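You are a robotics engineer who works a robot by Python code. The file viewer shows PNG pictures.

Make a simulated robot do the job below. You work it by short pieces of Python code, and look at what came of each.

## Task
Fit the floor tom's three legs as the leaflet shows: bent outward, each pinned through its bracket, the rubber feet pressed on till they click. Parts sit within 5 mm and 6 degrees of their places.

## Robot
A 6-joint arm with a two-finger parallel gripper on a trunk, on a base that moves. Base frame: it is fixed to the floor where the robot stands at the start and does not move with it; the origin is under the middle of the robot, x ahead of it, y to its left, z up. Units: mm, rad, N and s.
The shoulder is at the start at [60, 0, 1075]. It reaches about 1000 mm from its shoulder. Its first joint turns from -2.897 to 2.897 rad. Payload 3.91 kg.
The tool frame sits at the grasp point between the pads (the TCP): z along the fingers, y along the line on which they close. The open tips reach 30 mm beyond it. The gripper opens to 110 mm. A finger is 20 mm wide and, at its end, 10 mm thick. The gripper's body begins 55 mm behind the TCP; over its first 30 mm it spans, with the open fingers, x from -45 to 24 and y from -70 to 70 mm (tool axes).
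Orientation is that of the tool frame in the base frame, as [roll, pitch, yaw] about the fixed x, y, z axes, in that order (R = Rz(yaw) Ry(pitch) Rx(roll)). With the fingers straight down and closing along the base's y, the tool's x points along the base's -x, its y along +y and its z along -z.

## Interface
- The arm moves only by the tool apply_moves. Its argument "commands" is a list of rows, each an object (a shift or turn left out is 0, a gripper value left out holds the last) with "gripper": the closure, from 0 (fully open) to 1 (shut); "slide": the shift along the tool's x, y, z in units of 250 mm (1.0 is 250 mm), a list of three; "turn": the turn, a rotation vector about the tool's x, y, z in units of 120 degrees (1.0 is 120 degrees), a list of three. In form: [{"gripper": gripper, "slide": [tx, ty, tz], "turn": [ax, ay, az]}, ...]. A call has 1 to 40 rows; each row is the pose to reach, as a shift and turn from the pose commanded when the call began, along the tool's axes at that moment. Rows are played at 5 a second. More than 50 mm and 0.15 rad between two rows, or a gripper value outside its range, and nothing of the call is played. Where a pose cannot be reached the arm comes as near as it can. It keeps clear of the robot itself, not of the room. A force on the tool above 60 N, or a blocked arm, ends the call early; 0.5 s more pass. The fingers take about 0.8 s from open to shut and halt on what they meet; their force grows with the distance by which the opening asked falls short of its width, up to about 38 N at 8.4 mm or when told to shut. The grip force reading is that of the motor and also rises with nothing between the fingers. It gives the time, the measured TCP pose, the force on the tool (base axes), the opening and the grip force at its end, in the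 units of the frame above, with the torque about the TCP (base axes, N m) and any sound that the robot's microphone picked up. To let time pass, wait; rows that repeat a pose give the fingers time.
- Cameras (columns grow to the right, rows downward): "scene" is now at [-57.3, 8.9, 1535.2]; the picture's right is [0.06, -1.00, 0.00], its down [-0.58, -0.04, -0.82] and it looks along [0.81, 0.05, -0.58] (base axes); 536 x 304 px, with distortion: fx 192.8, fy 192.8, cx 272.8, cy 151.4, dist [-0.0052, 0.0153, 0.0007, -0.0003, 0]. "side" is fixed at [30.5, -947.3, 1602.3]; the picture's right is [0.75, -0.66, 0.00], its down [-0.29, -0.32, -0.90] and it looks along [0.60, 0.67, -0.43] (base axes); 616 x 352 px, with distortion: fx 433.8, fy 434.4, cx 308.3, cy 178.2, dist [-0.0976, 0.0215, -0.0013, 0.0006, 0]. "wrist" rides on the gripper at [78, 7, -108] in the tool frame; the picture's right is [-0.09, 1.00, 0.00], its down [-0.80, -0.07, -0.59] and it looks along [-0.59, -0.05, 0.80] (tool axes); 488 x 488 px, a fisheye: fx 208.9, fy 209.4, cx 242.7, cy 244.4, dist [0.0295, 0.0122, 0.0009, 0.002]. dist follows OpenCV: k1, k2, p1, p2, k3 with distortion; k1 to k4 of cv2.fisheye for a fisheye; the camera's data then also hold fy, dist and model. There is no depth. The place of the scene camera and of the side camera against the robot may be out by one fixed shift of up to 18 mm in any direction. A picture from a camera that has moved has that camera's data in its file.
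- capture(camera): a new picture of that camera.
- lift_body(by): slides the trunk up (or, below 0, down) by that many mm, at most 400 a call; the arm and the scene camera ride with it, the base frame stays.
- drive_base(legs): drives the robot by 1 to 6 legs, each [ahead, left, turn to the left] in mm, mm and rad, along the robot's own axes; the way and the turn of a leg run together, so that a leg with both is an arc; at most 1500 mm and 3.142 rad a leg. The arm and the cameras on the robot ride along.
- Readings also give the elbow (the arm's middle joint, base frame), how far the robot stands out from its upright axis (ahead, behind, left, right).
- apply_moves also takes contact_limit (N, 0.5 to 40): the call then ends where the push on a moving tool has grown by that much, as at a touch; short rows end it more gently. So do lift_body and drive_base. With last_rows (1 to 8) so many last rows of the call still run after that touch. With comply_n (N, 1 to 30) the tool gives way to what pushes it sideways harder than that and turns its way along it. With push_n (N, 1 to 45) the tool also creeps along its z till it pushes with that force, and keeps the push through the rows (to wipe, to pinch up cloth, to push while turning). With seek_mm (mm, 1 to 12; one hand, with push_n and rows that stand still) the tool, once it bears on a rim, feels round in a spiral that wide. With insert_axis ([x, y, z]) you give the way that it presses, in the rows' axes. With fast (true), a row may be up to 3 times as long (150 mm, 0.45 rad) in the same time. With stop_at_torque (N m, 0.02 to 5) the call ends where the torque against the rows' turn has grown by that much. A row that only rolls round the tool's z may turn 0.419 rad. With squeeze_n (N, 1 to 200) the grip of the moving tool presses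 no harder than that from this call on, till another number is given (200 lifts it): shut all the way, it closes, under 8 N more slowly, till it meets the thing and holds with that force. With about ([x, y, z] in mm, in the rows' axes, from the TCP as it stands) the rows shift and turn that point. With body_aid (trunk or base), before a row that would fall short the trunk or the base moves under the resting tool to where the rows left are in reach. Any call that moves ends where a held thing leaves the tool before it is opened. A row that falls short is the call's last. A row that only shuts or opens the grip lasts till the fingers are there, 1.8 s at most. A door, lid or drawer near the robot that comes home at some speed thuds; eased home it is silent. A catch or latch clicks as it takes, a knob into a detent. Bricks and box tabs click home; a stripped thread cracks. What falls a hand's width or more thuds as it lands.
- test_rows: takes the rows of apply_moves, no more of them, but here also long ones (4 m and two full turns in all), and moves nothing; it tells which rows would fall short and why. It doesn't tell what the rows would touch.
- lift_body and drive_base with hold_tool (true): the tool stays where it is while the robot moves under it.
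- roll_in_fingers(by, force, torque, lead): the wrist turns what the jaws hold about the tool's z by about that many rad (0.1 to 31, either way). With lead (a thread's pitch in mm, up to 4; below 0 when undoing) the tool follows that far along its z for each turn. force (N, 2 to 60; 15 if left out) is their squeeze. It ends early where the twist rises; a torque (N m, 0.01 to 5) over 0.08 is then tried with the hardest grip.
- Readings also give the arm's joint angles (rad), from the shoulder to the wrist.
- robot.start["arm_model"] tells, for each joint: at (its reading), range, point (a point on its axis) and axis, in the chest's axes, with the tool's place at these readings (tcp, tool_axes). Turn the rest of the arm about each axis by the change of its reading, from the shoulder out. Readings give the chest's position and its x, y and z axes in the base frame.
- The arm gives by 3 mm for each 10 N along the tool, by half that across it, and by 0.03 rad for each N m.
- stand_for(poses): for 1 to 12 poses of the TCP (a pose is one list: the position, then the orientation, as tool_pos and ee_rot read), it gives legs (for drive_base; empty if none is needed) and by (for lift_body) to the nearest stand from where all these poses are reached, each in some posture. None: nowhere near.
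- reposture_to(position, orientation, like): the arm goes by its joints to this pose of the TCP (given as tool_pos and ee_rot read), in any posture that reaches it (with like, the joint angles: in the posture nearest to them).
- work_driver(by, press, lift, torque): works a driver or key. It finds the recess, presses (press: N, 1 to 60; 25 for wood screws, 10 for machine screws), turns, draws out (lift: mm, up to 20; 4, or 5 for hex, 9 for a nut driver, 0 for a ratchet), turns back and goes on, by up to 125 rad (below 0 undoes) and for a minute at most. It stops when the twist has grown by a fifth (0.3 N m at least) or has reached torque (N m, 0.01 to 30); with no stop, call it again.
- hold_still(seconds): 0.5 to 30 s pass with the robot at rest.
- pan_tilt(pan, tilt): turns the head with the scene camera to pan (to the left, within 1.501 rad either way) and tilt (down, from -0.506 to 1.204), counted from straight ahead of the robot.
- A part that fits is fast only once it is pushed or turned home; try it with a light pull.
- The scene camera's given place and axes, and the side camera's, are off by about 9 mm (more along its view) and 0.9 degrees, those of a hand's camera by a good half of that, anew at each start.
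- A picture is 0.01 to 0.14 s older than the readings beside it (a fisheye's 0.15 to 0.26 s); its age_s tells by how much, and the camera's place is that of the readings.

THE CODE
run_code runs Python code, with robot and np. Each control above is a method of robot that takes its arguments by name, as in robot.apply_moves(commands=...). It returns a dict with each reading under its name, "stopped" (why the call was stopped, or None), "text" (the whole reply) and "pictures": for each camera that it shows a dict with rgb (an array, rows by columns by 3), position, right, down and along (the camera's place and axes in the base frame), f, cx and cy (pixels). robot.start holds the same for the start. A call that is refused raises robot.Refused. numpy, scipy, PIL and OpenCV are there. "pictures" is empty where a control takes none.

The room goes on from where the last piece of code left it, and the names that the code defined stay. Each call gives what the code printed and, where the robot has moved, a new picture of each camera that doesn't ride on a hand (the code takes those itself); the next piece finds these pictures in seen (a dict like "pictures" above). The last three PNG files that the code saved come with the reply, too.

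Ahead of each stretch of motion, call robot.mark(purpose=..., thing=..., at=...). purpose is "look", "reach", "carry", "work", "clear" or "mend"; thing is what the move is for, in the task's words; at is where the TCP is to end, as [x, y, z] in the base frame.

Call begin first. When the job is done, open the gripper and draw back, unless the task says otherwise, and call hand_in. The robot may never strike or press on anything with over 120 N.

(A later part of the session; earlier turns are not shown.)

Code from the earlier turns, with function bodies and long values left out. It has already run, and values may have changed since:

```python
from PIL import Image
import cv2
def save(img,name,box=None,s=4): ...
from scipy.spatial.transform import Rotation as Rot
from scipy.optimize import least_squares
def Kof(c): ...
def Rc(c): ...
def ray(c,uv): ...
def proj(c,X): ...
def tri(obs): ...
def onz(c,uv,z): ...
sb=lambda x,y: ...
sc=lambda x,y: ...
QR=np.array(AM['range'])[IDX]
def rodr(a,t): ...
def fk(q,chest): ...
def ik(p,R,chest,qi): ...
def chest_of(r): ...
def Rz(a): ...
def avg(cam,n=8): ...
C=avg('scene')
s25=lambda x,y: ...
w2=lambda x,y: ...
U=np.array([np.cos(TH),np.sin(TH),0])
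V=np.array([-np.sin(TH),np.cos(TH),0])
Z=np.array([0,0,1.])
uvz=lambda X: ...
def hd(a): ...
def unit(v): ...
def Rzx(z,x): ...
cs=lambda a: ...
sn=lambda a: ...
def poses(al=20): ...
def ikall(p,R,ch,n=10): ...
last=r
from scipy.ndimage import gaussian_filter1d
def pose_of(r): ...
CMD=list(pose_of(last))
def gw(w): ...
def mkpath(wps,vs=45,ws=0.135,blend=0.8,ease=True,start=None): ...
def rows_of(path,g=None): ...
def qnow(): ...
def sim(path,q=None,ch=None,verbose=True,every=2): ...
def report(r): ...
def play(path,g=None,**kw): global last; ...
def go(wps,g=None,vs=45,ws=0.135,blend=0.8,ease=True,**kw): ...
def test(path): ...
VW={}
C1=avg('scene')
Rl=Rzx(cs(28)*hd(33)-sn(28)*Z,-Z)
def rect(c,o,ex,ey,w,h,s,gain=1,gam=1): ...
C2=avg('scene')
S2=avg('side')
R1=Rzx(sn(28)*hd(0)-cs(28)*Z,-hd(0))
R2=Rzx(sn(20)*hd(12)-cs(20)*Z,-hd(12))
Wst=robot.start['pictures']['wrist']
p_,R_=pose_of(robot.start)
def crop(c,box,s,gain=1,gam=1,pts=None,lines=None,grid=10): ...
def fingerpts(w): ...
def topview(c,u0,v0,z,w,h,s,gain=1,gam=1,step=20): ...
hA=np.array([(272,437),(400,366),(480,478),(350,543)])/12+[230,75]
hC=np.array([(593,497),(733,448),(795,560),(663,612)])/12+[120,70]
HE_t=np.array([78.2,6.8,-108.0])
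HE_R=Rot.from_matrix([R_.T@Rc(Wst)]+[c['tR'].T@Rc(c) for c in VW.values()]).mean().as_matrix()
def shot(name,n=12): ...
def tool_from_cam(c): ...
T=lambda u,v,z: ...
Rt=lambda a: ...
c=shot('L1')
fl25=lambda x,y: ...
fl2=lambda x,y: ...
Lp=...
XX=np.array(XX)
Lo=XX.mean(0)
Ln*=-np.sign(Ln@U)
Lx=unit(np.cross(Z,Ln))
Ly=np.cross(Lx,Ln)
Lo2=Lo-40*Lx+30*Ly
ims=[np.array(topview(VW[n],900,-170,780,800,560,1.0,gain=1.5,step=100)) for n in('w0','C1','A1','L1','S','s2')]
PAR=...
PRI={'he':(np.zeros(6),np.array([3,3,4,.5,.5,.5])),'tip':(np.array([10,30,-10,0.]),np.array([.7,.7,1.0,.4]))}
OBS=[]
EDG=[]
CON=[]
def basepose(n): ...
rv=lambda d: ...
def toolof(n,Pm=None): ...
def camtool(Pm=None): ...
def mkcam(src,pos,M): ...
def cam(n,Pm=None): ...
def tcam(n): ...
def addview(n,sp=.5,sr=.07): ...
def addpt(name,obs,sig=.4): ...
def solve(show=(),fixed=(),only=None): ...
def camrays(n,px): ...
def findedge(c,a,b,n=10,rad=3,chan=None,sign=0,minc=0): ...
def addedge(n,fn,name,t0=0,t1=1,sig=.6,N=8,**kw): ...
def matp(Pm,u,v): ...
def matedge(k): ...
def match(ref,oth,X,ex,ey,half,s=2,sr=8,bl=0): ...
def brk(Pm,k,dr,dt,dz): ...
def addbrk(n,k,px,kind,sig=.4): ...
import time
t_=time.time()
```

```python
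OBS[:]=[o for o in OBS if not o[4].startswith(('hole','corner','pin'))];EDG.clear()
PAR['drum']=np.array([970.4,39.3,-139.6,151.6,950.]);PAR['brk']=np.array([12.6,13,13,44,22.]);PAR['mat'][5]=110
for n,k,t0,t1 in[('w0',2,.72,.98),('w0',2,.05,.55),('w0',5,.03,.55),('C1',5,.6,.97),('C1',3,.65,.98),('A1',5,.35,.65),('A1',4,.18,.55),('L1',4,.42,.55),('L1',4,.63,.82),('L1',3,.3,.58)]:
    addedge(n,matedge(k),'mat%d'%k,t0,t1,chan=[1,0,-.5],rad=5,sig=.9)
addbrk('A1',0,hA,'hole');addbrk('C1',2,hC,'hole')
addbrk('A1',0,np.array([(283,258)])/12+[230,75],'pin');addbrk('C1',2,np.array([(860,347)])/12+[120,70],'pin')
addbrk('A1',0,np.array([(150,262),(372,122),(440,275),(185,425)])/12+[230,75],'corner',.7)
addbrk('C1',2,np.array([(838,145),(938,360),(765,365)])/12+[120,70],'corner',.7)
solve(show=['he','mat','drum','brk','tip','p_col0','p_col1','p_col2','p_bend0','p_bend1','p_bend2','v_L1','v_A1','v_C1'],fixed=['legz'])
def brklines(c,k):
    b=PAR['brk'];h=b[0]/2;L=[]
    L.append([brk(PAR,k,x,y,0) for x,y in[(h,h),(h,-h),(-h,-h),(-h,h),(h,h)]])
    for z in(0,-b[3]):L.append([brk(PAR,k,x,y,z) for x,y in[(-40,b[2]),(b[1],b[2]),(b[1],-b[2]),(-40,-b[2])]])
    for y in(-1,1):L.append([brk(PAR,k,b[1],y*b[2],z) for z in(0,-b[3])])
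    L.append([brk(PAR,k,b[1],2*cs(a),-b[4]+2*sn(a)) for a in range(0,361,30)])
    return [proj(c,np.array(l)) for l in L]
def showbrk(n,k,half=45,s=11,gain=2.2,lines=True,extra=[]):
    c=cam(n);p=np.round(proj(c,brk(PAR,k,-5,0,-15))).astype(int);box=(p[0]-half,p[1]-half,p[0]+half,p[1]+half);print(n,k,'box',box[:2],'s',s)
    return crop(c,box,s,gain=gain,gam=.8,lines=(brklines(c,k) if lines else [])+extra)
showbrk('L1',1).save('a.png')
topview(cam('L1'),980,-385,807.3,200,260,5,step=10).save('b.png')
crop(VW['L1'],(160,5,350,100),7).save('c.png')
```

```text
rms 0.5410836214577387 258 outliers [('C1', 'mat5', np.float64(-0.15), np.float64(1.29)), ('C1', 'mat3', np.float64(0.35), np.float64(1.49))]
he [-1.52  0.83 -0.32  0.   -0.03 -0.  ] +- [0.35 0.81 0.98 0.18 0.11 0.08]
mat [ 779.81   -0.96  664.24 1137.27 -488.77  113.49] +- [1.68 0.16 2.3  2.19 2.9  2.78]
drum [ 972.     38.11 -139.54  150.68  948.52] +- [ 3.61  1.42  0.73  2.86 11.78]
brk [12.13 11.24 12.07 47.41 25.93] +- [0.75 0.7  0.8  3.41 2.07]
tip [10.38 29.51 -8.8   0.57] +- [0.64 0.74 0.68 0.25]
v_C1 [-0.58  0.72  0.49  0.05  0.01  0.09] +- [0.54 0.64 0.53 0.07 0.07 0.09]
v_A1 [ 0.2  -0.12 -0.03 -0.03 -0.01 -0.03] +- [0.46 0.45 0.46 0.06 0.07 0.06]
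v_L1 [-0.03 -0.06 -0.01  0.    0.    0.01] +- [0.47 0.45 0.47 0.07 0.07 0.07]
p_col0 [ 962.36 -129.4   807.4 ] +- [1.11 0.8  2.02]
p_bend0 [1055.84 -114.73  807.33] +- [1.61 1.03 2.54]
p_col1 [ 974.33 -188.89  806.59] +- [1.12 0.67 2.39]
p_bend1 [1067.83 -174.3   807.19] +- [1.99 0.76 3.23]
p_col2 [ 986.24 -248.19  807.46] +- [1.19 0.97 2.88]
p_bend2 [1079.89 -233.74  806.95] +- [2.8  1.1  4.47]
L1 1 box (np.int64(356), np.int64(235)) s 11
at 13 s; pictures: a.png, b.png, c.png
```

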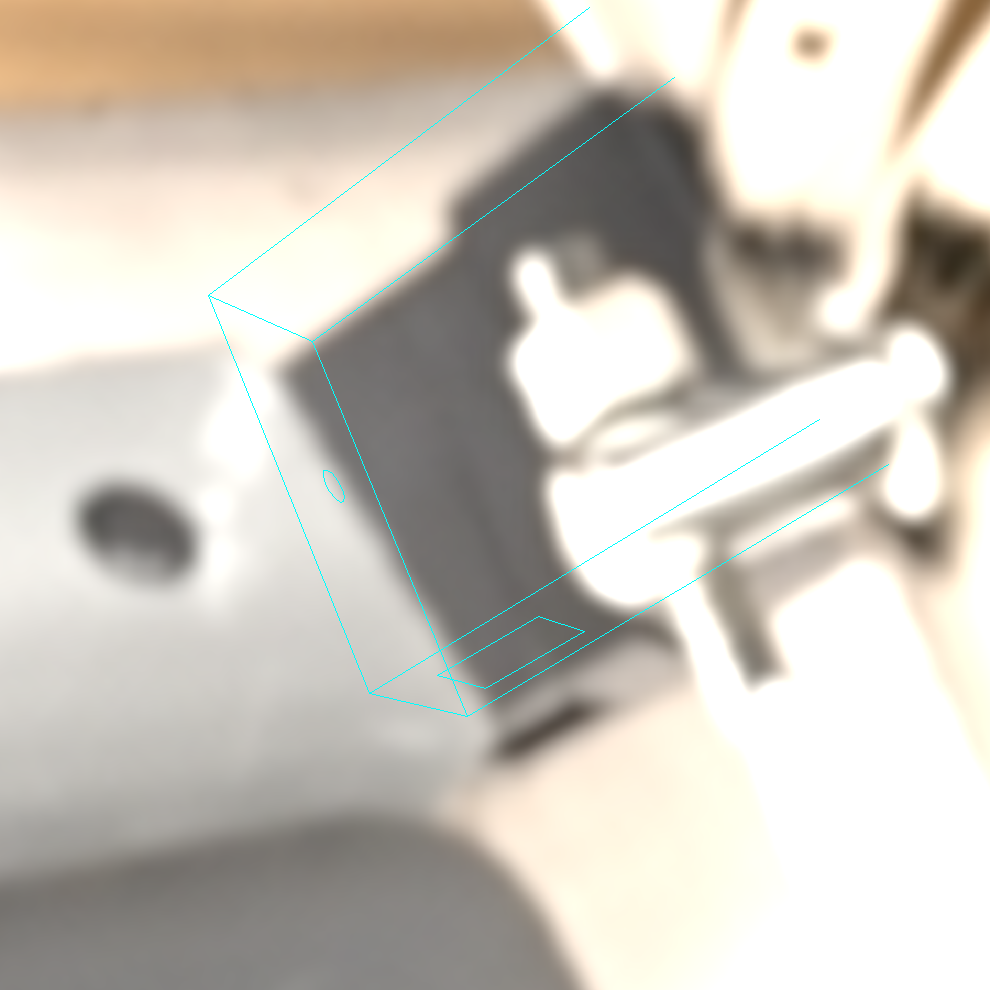

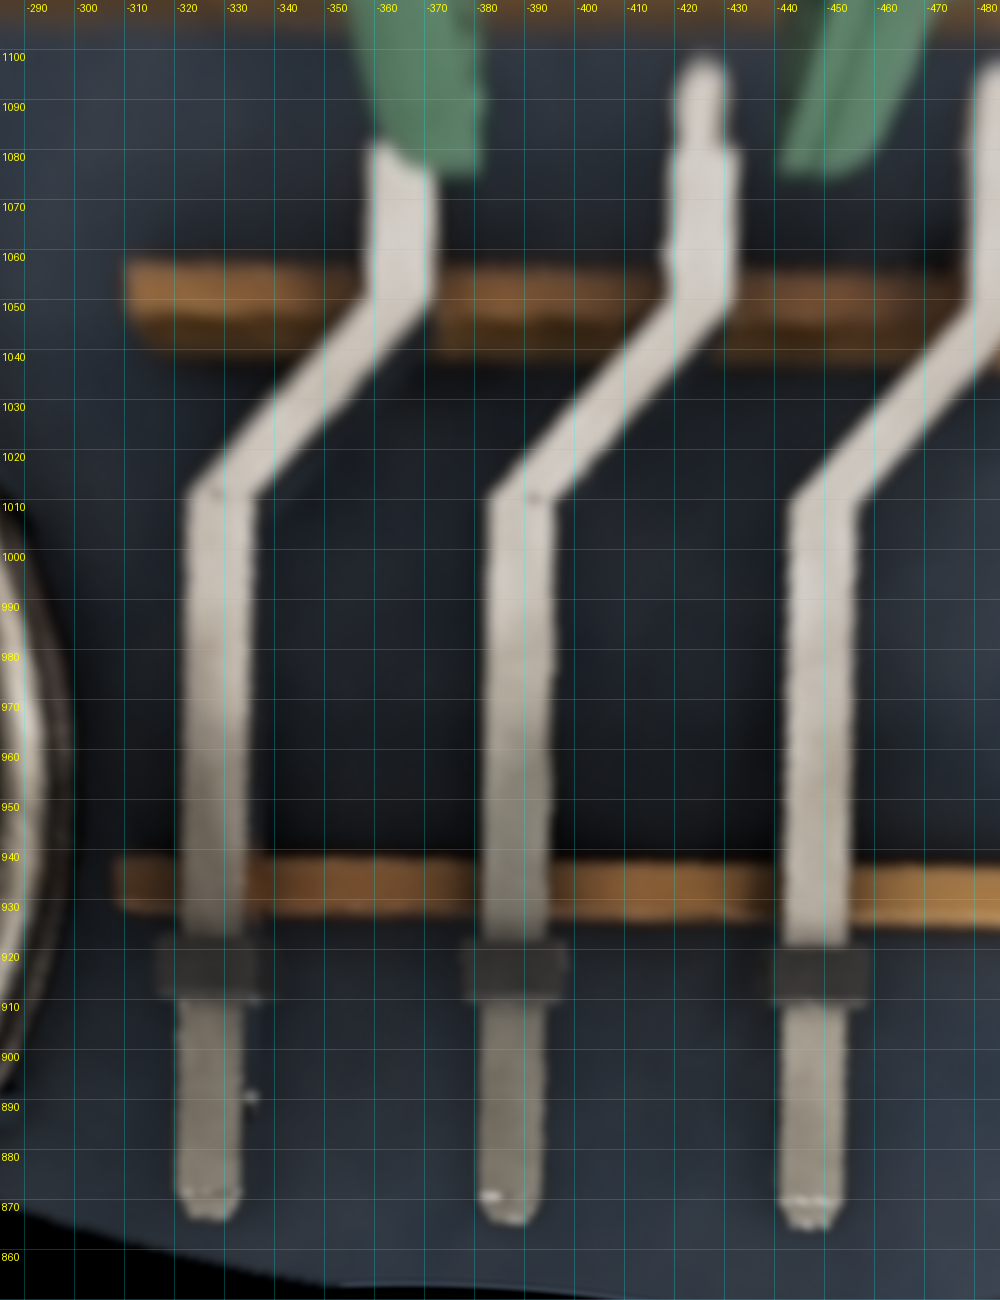

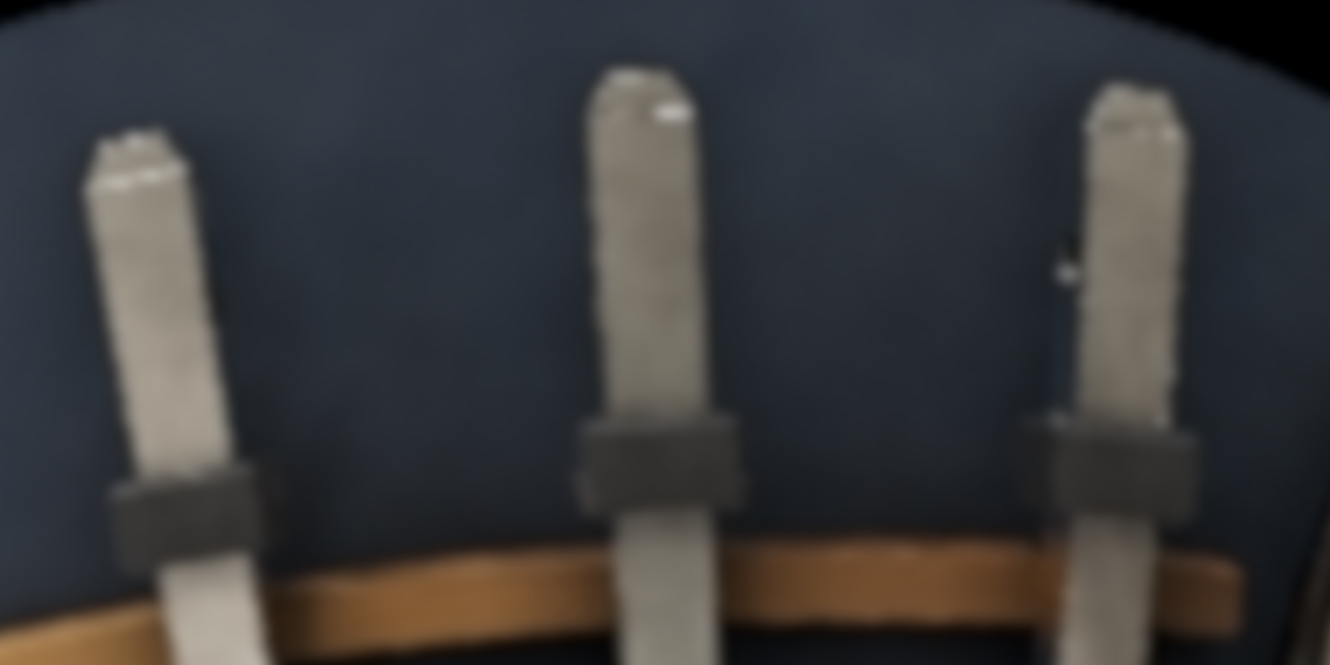

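```python
OBS.append(('L1',lambda Pm:brk(Pm,1,0,0,0),np.array([356+545/11,235+728/11]),.5,'holeB'))
EDG.append(('L1',lambda Pm:(brk(Pm,1,-15,-Pm['brk'][2],-Pm['brk'][3]),brk(Pm,1,10,-Pm['brk'][2],-Pm['brk'][3])),camrays('L1',np.array([(300,355),(430,262)])/11+[356,235]),.6,'Bbot'))
solve(show=['he','mat','drum','brk'],fixed=['legz'])
for zz in (1010,1014,1018,1022):
    o=[]
    for n,pp in(('A1',[(218,540),(260,690),(400,815),(570,857),(760,790),(880,620),(897,520),(800,275)]),('C1',[(180,500),(205,630),(240,300),(340,215),(480,177),(660,205),(800,340),(845,480)])):
        X=np.array([onz(cam(n),proj(VW[n],T(1120-(y+.5)/3,20-(x+.5)/3,1024)),zz) for x,y in pp])[:,:2]
        o.append(least_squares(lambda v:np.linalg.norm(X-v[:2],axis=1)-v[2],[960,50,120]).x)
    print(zz,*o)
def sync(n,k=.6):
    p,R=basepose(n);print('sync',(p-CMD[0]).round(1),np.degrees(Rot.from_matrix(R@CMD[1].T).as_rotvec()).round(2))
    CMD[0]=CMD[0]+k*(p-CMD[0]);CMD[1]=Rot.from_rotvec(k*Rot.from_matrix(R@CMD[1].T).as_rotvec()).as_matrix()@CMD[1]
sync('L1',.9)
EA=hd(12-0.95);AL=12
LEG0=[T(866,-326.8,801.3),T(865,-387.3,801.3),T(864,-447.5,801.3)]
Rg=Rzx(-cs(AL)*Z-sn(AL)*EA,-EA)
pg=LEG0[2]+130*EA-15*Rg[:,2]
path=mkpath([(pg+Z*40,Rg)]);print(sim(path,verbose=False));test(mkpath([(pg,Rg)]))
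L=lambda p:[round(float(x),1) for x in p]
robot.mark(purpose='reach',thing='first leg',at=L(pg))
r=play(path,g=gw(28))
c=shot('L2');addview('L2');save(c['rgb'][::-1,::-1],'a.png',None,2.5)
topview(cam('L2'),980,-405,807.3,200,260,5,step=10).save('b.png')
```

```text
rms 0.5428262843653723 262 outliers [('C1', 'mat5', np.float64(-0.14), np.float64(1.29)), ('C1', 'mat3', np.float64(0.4), np.float64(1.49))]
he [-1.62  0.65 -0.34 -0.06  0.   -0.  ] +- [0.33 0.78 0.98 0.17 0.11 0.08]
mat [ 779.56   -0.96  664.93 1137.9  -488.76  113.72] +- [1.64 0.16 2.17 2.08 2.9  2.77]
drum [ 969.72   39.04 -139.05  152.87  956.82] +- [0.97 0.51 0.14 0.45 1.12]
brk [11.62 10.85 11.52 44.58 24.52] +- [0.23 0.32 0.3  0.7  0.99]
1010 [984.146  48.276 126.717] [978.85   23.371 125.631]
1014 [978.469  44.28  123.158] [974.808  30.279 121.769]
1018 [972.791  40.284 119.599] [970.766  37.188 117.906]
1022 [967.113  36.288 116.04 ] [966.724  44.096 114.044]
sync [ 1.3 -1.3  1.9] [ 0.    0.11 -0.14]
(array([ 0.151,  1.461,  0.294, -0.028,  1.593, -0.128]), np.float64(3.391629443728955e-11), np.float64(0.17773839470135844))
every row is in reach
t 15.5 pos [1069.2 -233.4  854.6] dp [ 0.389 -0.829 -1.372] drot(deg) [ 0.16 -0.05  0.24]
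  F [0.7, 0.1, 0.1] T [-0.01, 0.0, -0.03] w 28.0 gf 0.1 q [0.154, 1.464, 0.0, 0.291, -0.026, 1.59, -0.133] chest [282.5, -218.5, 1074.4] STOP: None
  >> joints allow a turn about the tool's z of: [3.142, -2.793]
at 16 s; pictures: scene, side, a.png, b.png
```

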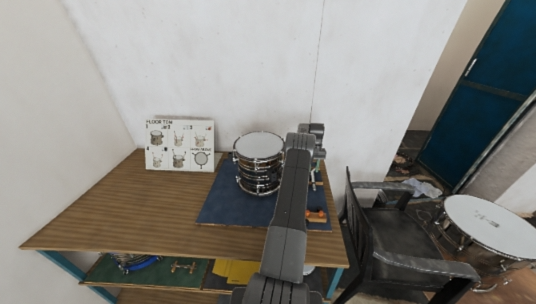

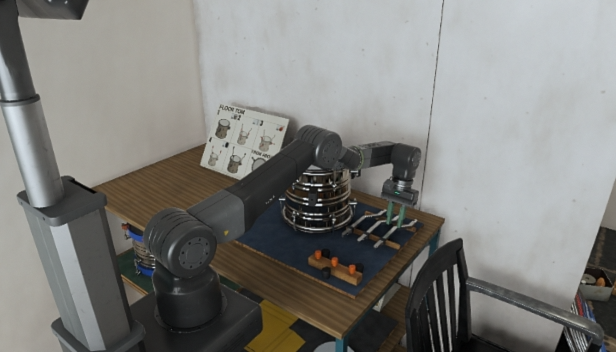

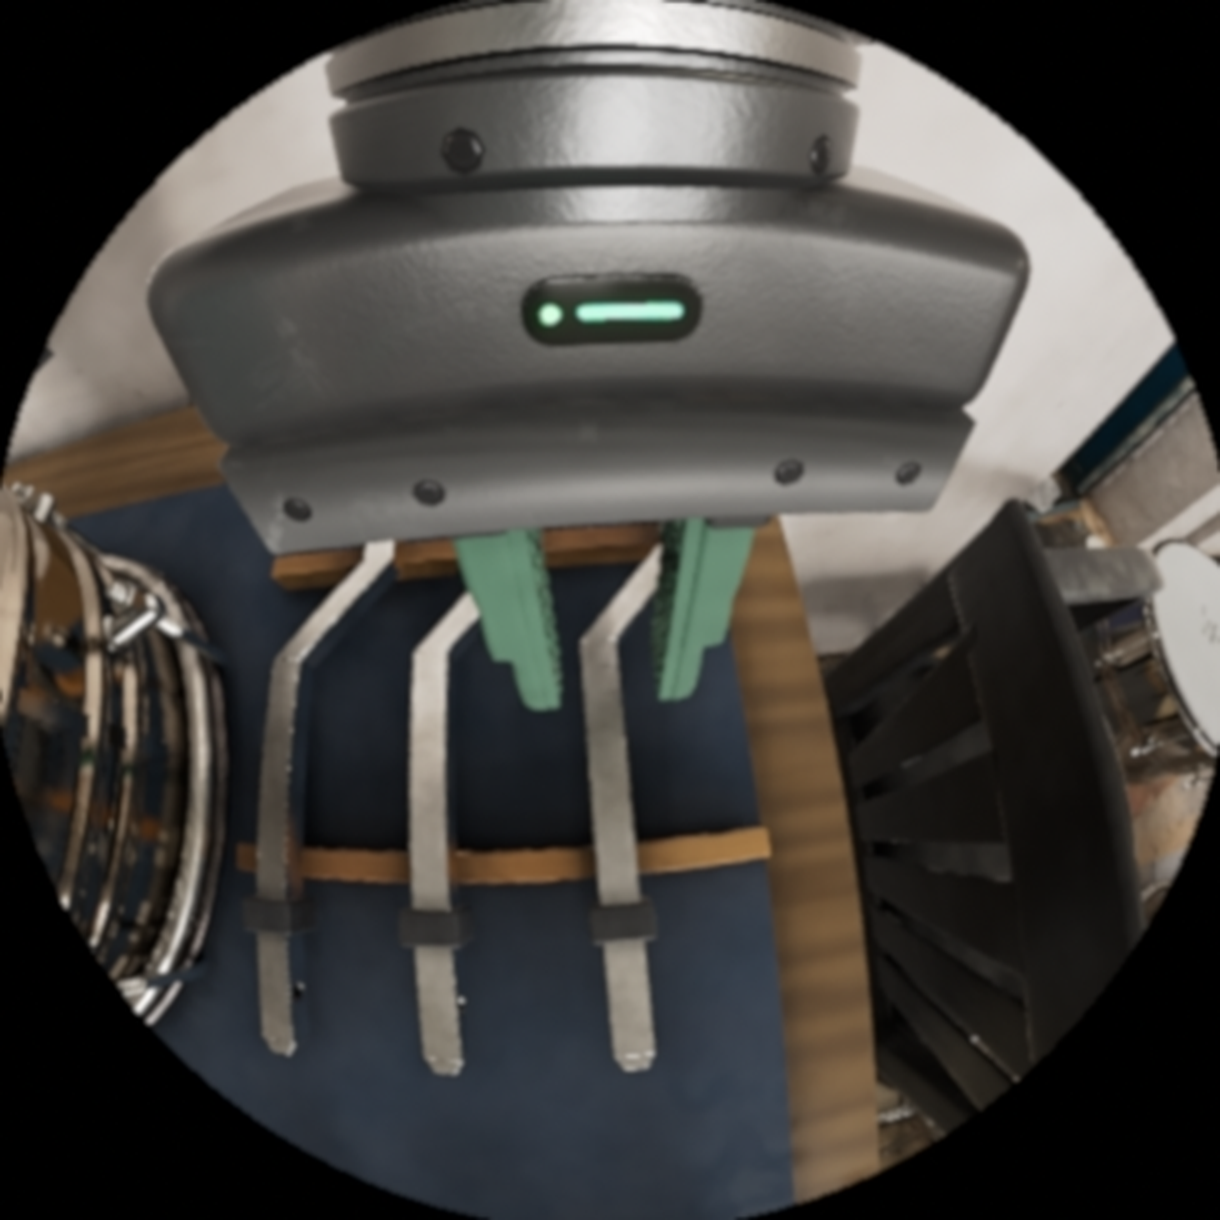

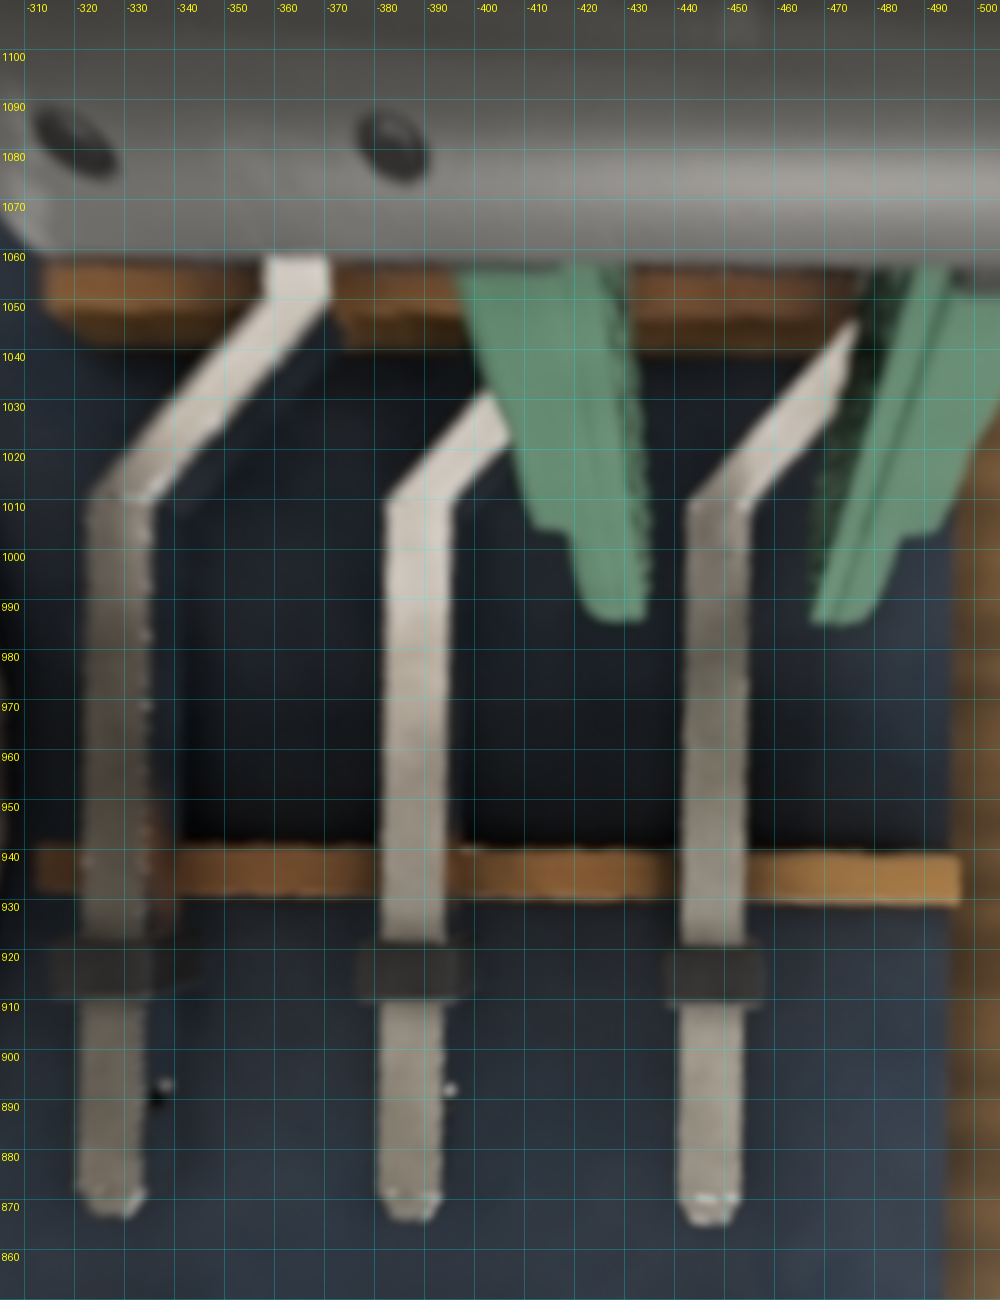

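```python
for i,v in enumerate((-326.8,-386,-445)):
    for nm in(['col','bend'] if i==0 else ['col']):
        X=PAR['p_'+nm+str(i)];o=[o for o in OBS if o[0]=='L1' and o[4]==nm+str(i)][0];X=onz(cam('L1'),o[2],X[2])
        px,q=match('L1','L2',X,-V,-U,16,s=4,sr=4);OBS.append(('L2',o[1],px,.4,o[4]))
addedge('L2',matedge(4),'mat4',.33,.55,chan=[1,0,-.5],rad=4,sig=.9);addedge('L2',matedge(4),'mat4',.63,.72,chan=[1,0,-.5],rad=4,sig=.9)
solve(show=['he','mat','drum','brk','p_col0','p_col1','p_col2','v_L2'],fixed=['legz'])
sync('L2',.6)
LEG0=[T(866.6,-327,801.3),T(865.8,-387.1,801.3),T(864.9,-447.2,801.3)];EA=hd(12-.8)
Rg=Rzx(-cs(AL)*Z-sn(AL)*EA,-EA);pg=LEG0[2]+129.5*EA-15*Rg[:,2]
r=go([(pg,Rg)],vs=20)
r=play([(pg,Rg)],g=1.0)
c=shot('G2');addview('G2')
robot.mark(purpose='carry',thing='first leg',at=L(brk(PAR,0,0,-15,88)))
r=go([(pg+Z*60-U*10,Rg)],vs=30)
c=shot('H2')
Image.fromarray(np.hstack([np.array(crop(VW[n],(180,40,300,290),5)) for n in('G2','H2')])).save('a.png')
```

```text
rms 0.5327379011714984 292 outliers [('C1', 'mat5', np.float64(-0.15), np.float64(1.29)), ('C1', 'mat3', np.float64(0.45), np.float64(1.49))]
he [-1.71  0.61 -0.62 -0.02  0.02  0.02] +- [0.32 0.76 0.9  0.16 0.1  0.08]
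mat [ 780.06   -0.93  664.02 1136.75 -488.43  113.39] +- [1.51 0.14 2.05 1.84 2.52 2.49]
drum [ 969.29   39.09 -139.05  152.86  956.72] +- [0.9  0.48 0.14 0.43 1.1 ]
brk [11.62 10.85 11.52 44.6  24.56] +- [0.23 0.32 0.3  0.7  0.99]
p_col0 [ 961.88 -129.28  807.14] +- [0.9  0.71 1.36]
p_col1 [ 973.79 -188.64  807.12] +- [0.89 0.53 1.47]
p_col2 [ 986.27 -248.03  806.17] +- [0.89 0.56 1.68]
v_L2 [ 0.16 -0.27  0.39 -0.    0.   -0.01] +- [0.44 0.41 0.52 0.07 0.07 0.07]
sync [ 0.2 -0.3 -1.3] [0.08 0.   0.15]
t 16.7 pos [1069.6 -231.8  815. ] dp [ 0.529  0.046 -0.972] drot(deg) [ 0.16 -0.05  0.09]
  F [0.8, 0.9, 0.0] T [0.01, -0.01, -0.01] w 28.0 gf 0.1 q [0.152, 1.527, 0.0, 0.265, -0.026, 1.553, -0.131] chest [282.8, -217.4, 1074.3] STOP: None
  >> joints allow a turn about the tool's z of: [3.142, -2.793]
t 17.7 pos [1068.2 -231.2  814.4] dp [-0.871  0.646 -1.572] drot(deg) [0.15 0.   0.09]
  F [0.0, -0.6, 0.0] T [-0.01, -0.06, 0.01] w 11.8 gf 37.5 q [0.154, 1.525, 0.0, 0.269, -0.026, 1.553, -0.133] chest [282.7, -217.4, 1074.2] STOP: None
  >> mean force: [-0.02, -0.15, 0.04]
  >> joints allow a turn about the tool's z of: [3.142, -2.793]
t 18.9 pos [1060.4 -234.3  874.8] dp [ 1.111 -0.375 -1.172] drot(deg) [ 0.16 -0.05  0.09]
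  F [-1.2, -0.5, -2.5] T [0.01, -0.03, -0.01] w 11.8 gf 38.2 q [0.155, 1.4, 0.0, 0.375, -0.026, 1.569, -0.134] chest [282.8, -217.5, 1074.2] STOP: None
  >> joints allow a turn about the tool's z of: [3.142, -2.793]
at 19 s; pictures: scene, side, a.png
```

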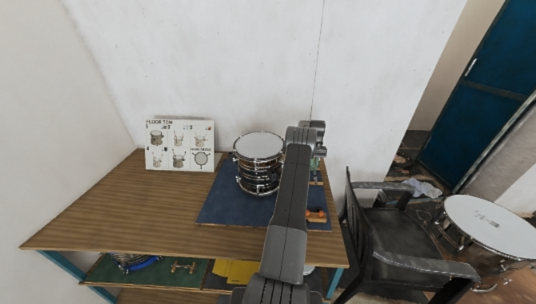

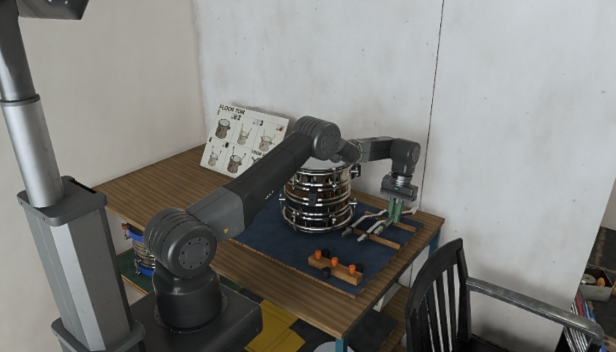

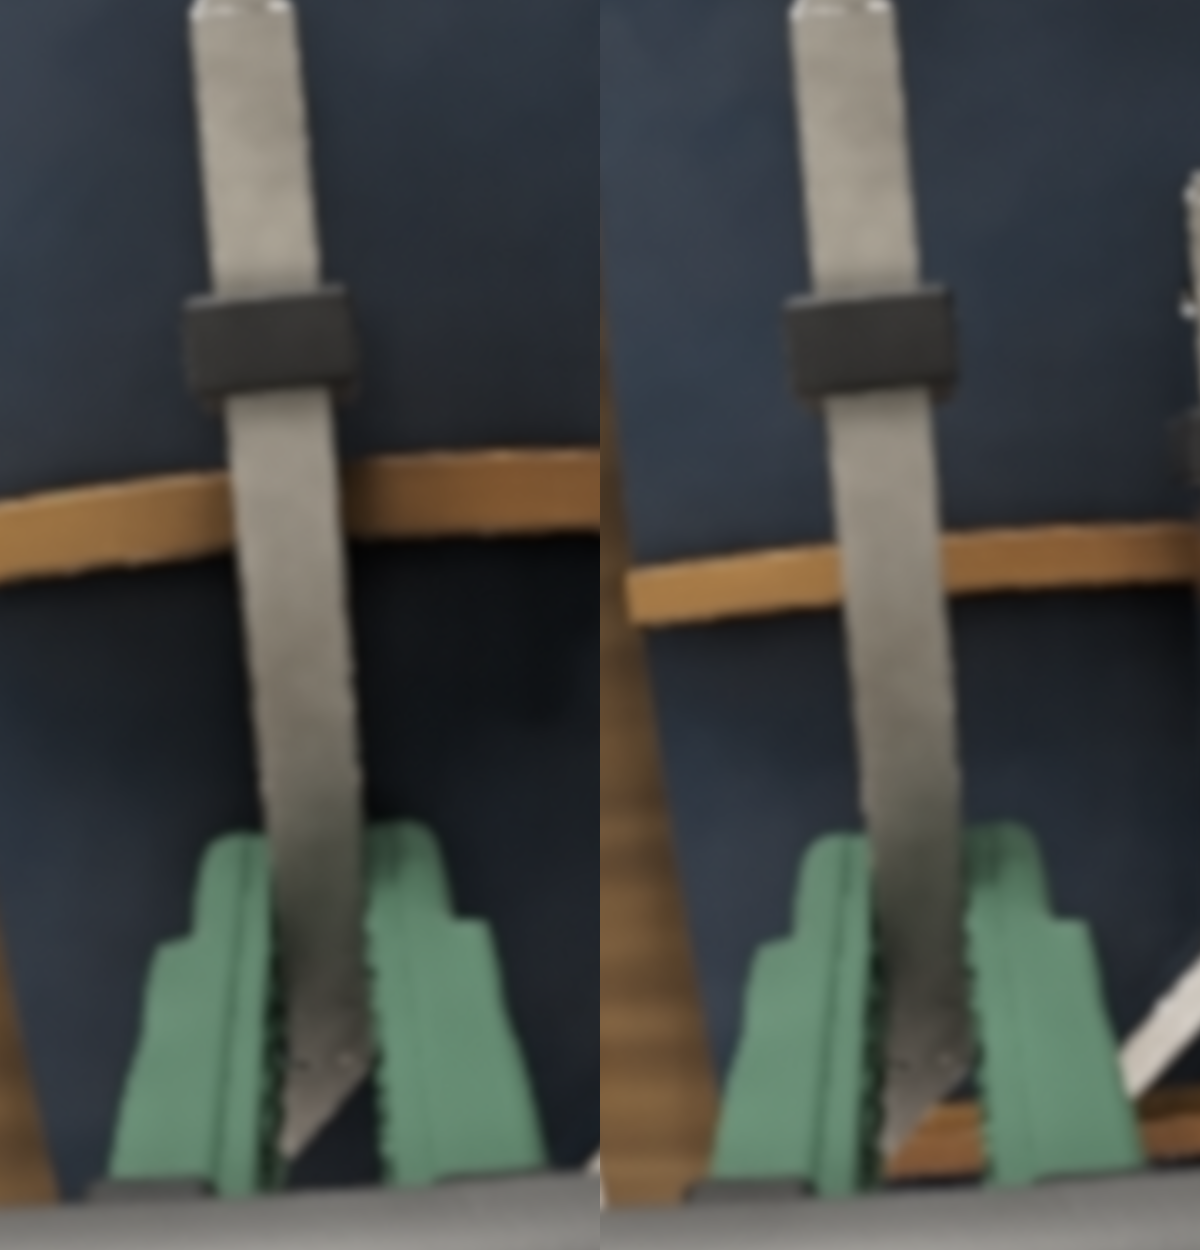

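```python
p,R=toolof('G2');o_t=R.T@(LEG0[2]-p);a_t=R.T@EA;print(o_t,a_t)
# leg in hand: x,z of grasp point (s=130), pitch, y offset, yaw
def heldleg(Pm,key):
    h=Pm[key];a=unit([-cs(h[2]),sn(h[4]),-sn(h[2])]);g=np.array([h[0],h[3],h[1]]);y=unit(np.array([0,1,0])-a*a[1]);return g-130*a,a,y,np.cross(y,a)
g_=o_t+130*a_t;PAR['h2']=np.array([g_[0],g_[2],np.degrees(np.arcsin(-a_t[2])),0,0]);PRI['h2']=(PAR['h2'].copy(),np.array([1,1,.25,.15,.1]))
def hl(key,s,y,t):
    def fn(Pm):
        o,a,yy,tt=heldleg(Pm,key);return o+s*a+y*yy+t*tt
    return fn
def addheld(n,key):
    for y in(-6,6):
        f0,f1=hl(key,8,y,-6),hl(key,110,y,-6);c=tcam(n)
        px=np.r_[findedge(c,f0(PAR),hl(key,38,y,-6)(PAR),5,rad=4),findedge(c,hl(key,80,y,-6)(PAR),f1(PAR),5,rad=4)]
        EDG.append(('tool',(lambda Pm,f0=f0,f1=f1:(f0(Pm),f1(Pm))),camrays('tool',px),.5,'held'))
def leglines(c,o,a,y,t):
    Ls=[]
    sq=lambda s,h:np.array([o+s*a+h*(i*y+j*t) for i,j in[(1,1),(1,-1),(-1,-1),(-1,1),(1,1)]])
    for s,h in[(0,3.5),(5,6),(45,10),(56,10),(145,6)]:Ls.append(sq(s,h))
    for i in(-1,1):Ls.append(np.array([o+s*a+6*(i*y-t) for s in np.linspace(5,145,20)]))
    return [proj(c,l) for l in Ls]
addheld('H2','h2')
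solve(show=['he','drum','h2','tip'],fixed=['legz'])
c=tcam('H2');crop(c,(180,20,300,270),5,lines=leglines(c,*heldleg(PAR,'h2'))).save('a.png')
# clearance model
def boxpts(x,y,z,st=8):
    g=[np.linspace(a,b,max(2,int((b-a)/st)+1)) for a,b in(x,y,z)];G=np.array(np.meshgrid(*g)).reshape(3,-1).T
    m=np.zeros(len(G),bool)
    for k,(a,b) in enumerate((x,y,z)): m|=(G[:,k]==a)|(G[:,k]==b)
    return G[m]
def handpts(w):
    return {'body':np.r_[boxpts((-45,24),(-70,70),(-85,-55)),boxpts((-45,35),(-72,72),(-125,-85))],'cam':boxpts((58,105),(-20,34),(-145,-90)),
     'fing':np.r_[boxpts((-10,10),(w/2,w/2+10),(10,30),5),boxpts((-10,10),(-w/2-10,-w/2),(10,30),5),boxpts((-10,10),(w/2,w/2+16),(-55,10),5),boxpts((-10,10),(-w/2-16,-w/2),(-55,10),5)]}
PLACED=[];EXTRA={}
def segd(X,a,b):
    t=np.clip((X-a)@(b-a)/((b-a)@(b-a)),0,1);return np.linalg.norm(X-a-t[:,None]*(b-a),axis=1)
def legsegs(k): return [(brk(PAR,k,0,0,0),brk(PAR,k,0,0,100)),(brk(PAR,k,0,0,100),brk(PAR,k,36,0,140)),(brk(PAR,k,36,0,140),brk(PAR,k,36,0,182))]
def sdf(X,skip=()):
    d=PAR['drum'];D={}
    rr=np.hypot(X[:,0]-d[0],X[:,1]-d[1])-134;zz=X[:,2]-1022;D['drum']=np.hypot(np.maximum(rr,0),np.maximum(zz,0))+np.minimum(np.maximum(rr,zz),0)
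    c0=np.array([d[0],d[1],0])
    D['lug']=np.min([segd(X,c0+138*hd(d[2]+30+60*i)+Z*a,c0+138*hd(d[2]+30+60*i)+Z*b)-9 for i in range(6) for a,b in((950,995),(800,850))],0)
    for k in range(3): D['brk%d'%k]=segd(X,brk(PAR,k,0,0,-12),brk(PAR,k,0,0,-33))-17
    for k in PLACED: D['leg%d'%k]=np.min([segd(X,a,b)-8 for a,b in legsegs(k)],0)
    uu=X@U;vv=X@V
    D['table']=np.where((uu>520)&(vv>-540),X[:,2]-781,999);D['wall']=1245-uu
    D['leaflet']=np.linalg.norm(np.maximum(np.c_[(X-Lo)@Ln,120-vv,X[:,2]-1040],0),axis=1)
    D['chair']=np.linalg.norm(np.maximum(np.c_[vv+560,X[:,2]-930,600-uu],0),axis=1)
    for n,(a,b,r_) in EXTRA.items(): D[n]=segd(X,a,b)-r_
    return {k:v for k,v in D.items() if k not in skip}
def clear(path,w=28,held=None,skip=(),q=None,ch=None,lim=30):
    q=qnow() if q is None else q;ch=ch or chest_of(last);H=handpts(w);best={};worst=0;mj=0;Q=[]
    if held is not None:H['held']=held
    for i,(p,R) in enumerate(path):
        q2,e=ik(p,R,ch,q);mj=max(mj,np.abs(q2-q).max());q=q2;worst=max(worst,e);pts=fk(q,ch)[2];Q.append(q)
        parts={k:(v@R.T+p,0) for k,v in H.items()}
        parts['upper']=(np.linspace(pts[1],pts[2],20),60);parts['fore']=(np.r_[np.linspace(pts[2],pts[3],6),np.linspace(pts[3],pts[4],14)],50);parts['wrist']=(np.linspace(pts[4],pts[5],5),45)
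        for k,(X,r_) in parts.items():
            for o,dd in sdf(X,skip).items():
                m=dd.min()-r_
                if m<best.get((k,o),(lim,0))[0]:best[(k,o)]=(round(float(m),1),i)
    Q=np.array(Q);print('rows',len(path),'ikerr',round(worst,1),'maxstep',round(mj,2),'qend',q.round(2),'min|q5|',np.abs(Q[:,4]).min().round(2),'margin',np.minimum(Q-QR[:,0],QR[:,1]-Q).min(0).round(2));print('  ',best);return q
def heldpts(key,sg=-1):
    o,a,y,t=heldleg(PAR,key);return np.array([o+s*a+sg*y*np.interp(s,[145,185],[0,36])+6*(i*y+j*t) for s in range(0,232,7) for i in(-1,1) for j in(-1,1)])
def legpose(key,k,h,side=1,dr=0,dt=0):
    o,a,y,t=heldleg(PAR,key);ang=PAR['drum'][2]+120*k;tw=side*hd(ang+90)
    R=np.c_[Z,np.cross(Z,tw),tw]@np.c_[a,y,t].T
    return brk(PAR,k,dr,dt,h)-R@o,R
def mixR(A,B,f): return Rot.from_rotvec(f*Rot.from_matrix(B@A.T).as_rotvec()).as_matrix()@A
pA,RA=legpose('h2',0,16);print(pA,RA,np.linalg.det(RA))
sync('H2',.5)
path=mkpath([([1000,-235,1020],mixR(Rg,RA,.25)),([880,-140,1125],mixR(Rg,RA,.7)),(pA,RA)],blend=1.3)
q=clear(path,12,heldpts('h2'));test(path)
q=clear(mkpath([legpose('h2',0,-45)],start=(pA,RA)),28,q=q)
```

```text
[125.384  -0.184  40.777] [-0.978 -0.001 -0.208]
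rms 0.5152752469016677 323 outliers [('C1', 'mat5', np.float64(-0.09), np.float64(1.29)), ('C1', 'mat3', np.float64(0.45), np.float64(1.49))]
he [-1.78  0.75 -0.98 -0.03  0.05 -0.02] +- [0.29 0.75 0.84 0.16 0.1  0.07]
drum [ 969.05   39.05 -139.03  152.85  957.05] +- [0.87 0.48 0.14 0.43 1.06]
tip [10.58 29.38 -8.66  0.68] +- [0.67 0.75 0.72 0.25]
h2 [-1.82 13.95 12.05  0.02 -0.07] +- [1.   0.9  0.25 0.12 0.08]
[ 844.417  -50.589 1104.186] [[-0.138  0.755  0.641]
 [ 0.157  0.656 -0.739]
 [-0.978 -0.001 -0.209]] 0.9999999999999996
sync [ 0.1 -0.7 -0.9] [ 0.13 -0.05 -0.01]
rows 16 ikerr 0.0 maxstep 0.28 qend [-0.49  0.74  1.75 -1.45  1.4   2.48] min|q5| 0.74 margin [2.37 0.75 0.47 1.41 0.53 0.52]
   {('held', 'drum'): (13.0, 15), ('held', 'brk0'): (12.3, 15)}
every row is in reach
rows 3 ikerr 0.0 maxstep 0.07 qend [-0.49  0.86  1.77 -1.48  1.38  2.62] min|q5| 1.38 margin [2.37 1.2  0.88 1.38 0.61 0.38]
   {('body', 'drum'): (4.6, 2), ('fing', 'drum'): (5.1, 2), ('body', 'lug'): (27.5, 2)}
at 19 s; pictures: scene, side, a.png
```

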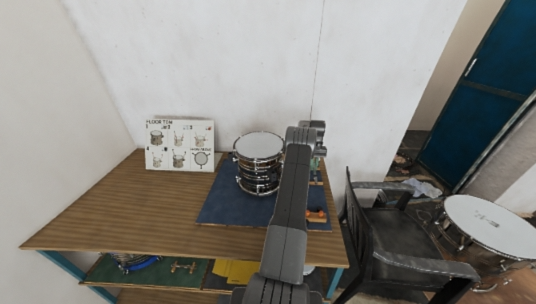

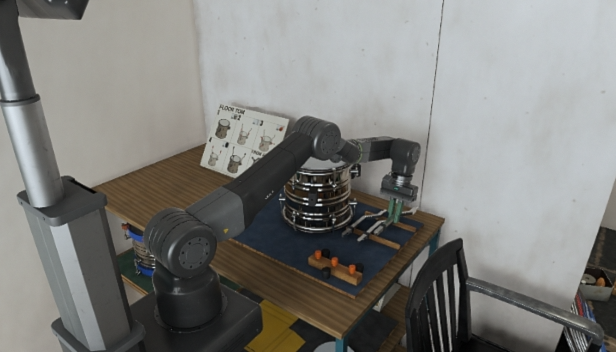

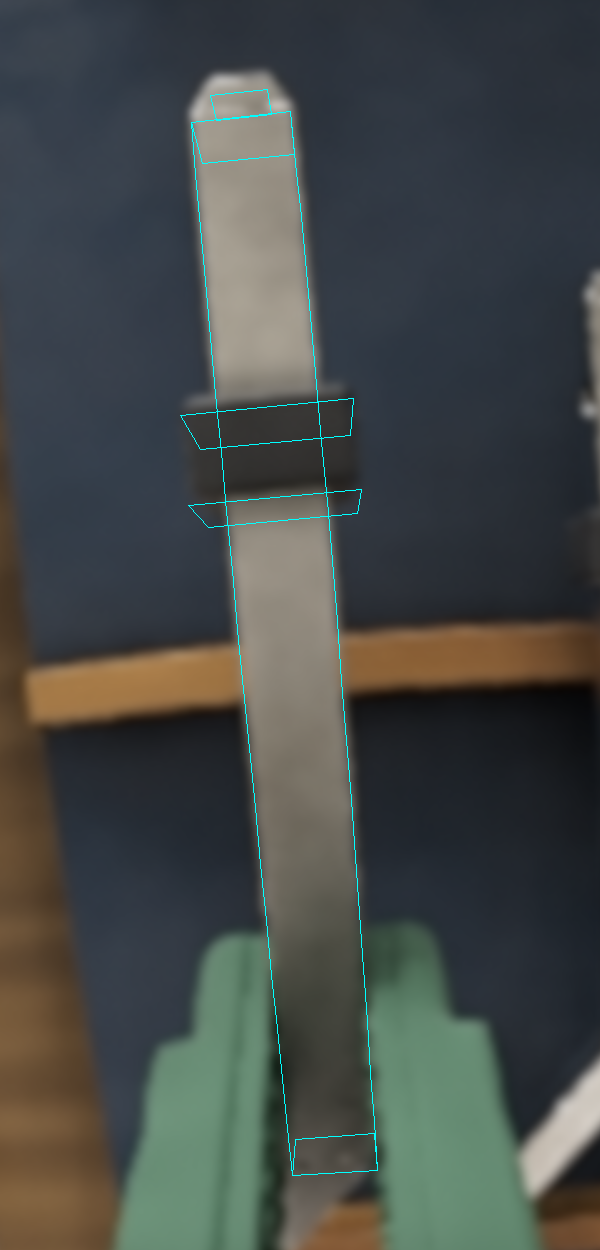

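```python
PAR['h2'][0]=-0.3;PRI['h2'][0][0]=-0.3
pA,RA=legpose('h2',0,14)
path=mkpath([([1000,-235,1020],mixR(Rg,RA,.25)),([880,-140,1125],mixR(Rg,RA,.7)),(pA,RA)],blend=1.3,vs=40,ws=.12)
r=play(path)
c=shot('A2');addview('A2');save(c['rgb'][::-1,::-1],'a.png',None,2)
def heldworld(n,key):
    p,R=toolof(n);o,a,y,t=heldleg(PAR,key);return p+R@o,R@a,R@y,R@t
showbrk('A2',0,extra=leglines(cam('A2'),*heldworld('A2','h2')),gain=1.6).save('b.png')
showbrk('A2',0,lines=False,gain=1.6).save('c.png')
```

```text
t 23.3 pos [ 845.6  -51.7 1101. ] dp [ 0.974 -0.873 -2.671] drot(deg) [-0.42  0.08  0.08]
  F [-0.2, 1.0, -2.7] T [0.04, -0.02, 0.0] w 11.8 gf 38.1 q [-0.485, 0.745, 0.0, 1.756, -1.459, 1.396, 2.484] chest [282.1, -218.0, 1074.2] STOP: None
  >> joints allow a turn about the tool's z of: [0.524, -5.411]
A2 0 box (np.int64(190), np.int64(-42)) s 11
A2 0 box (np.int64(190), np.int64(-42)) s 11
at 23 s; pictures: scene, side, a.png, b.png, c.png
```

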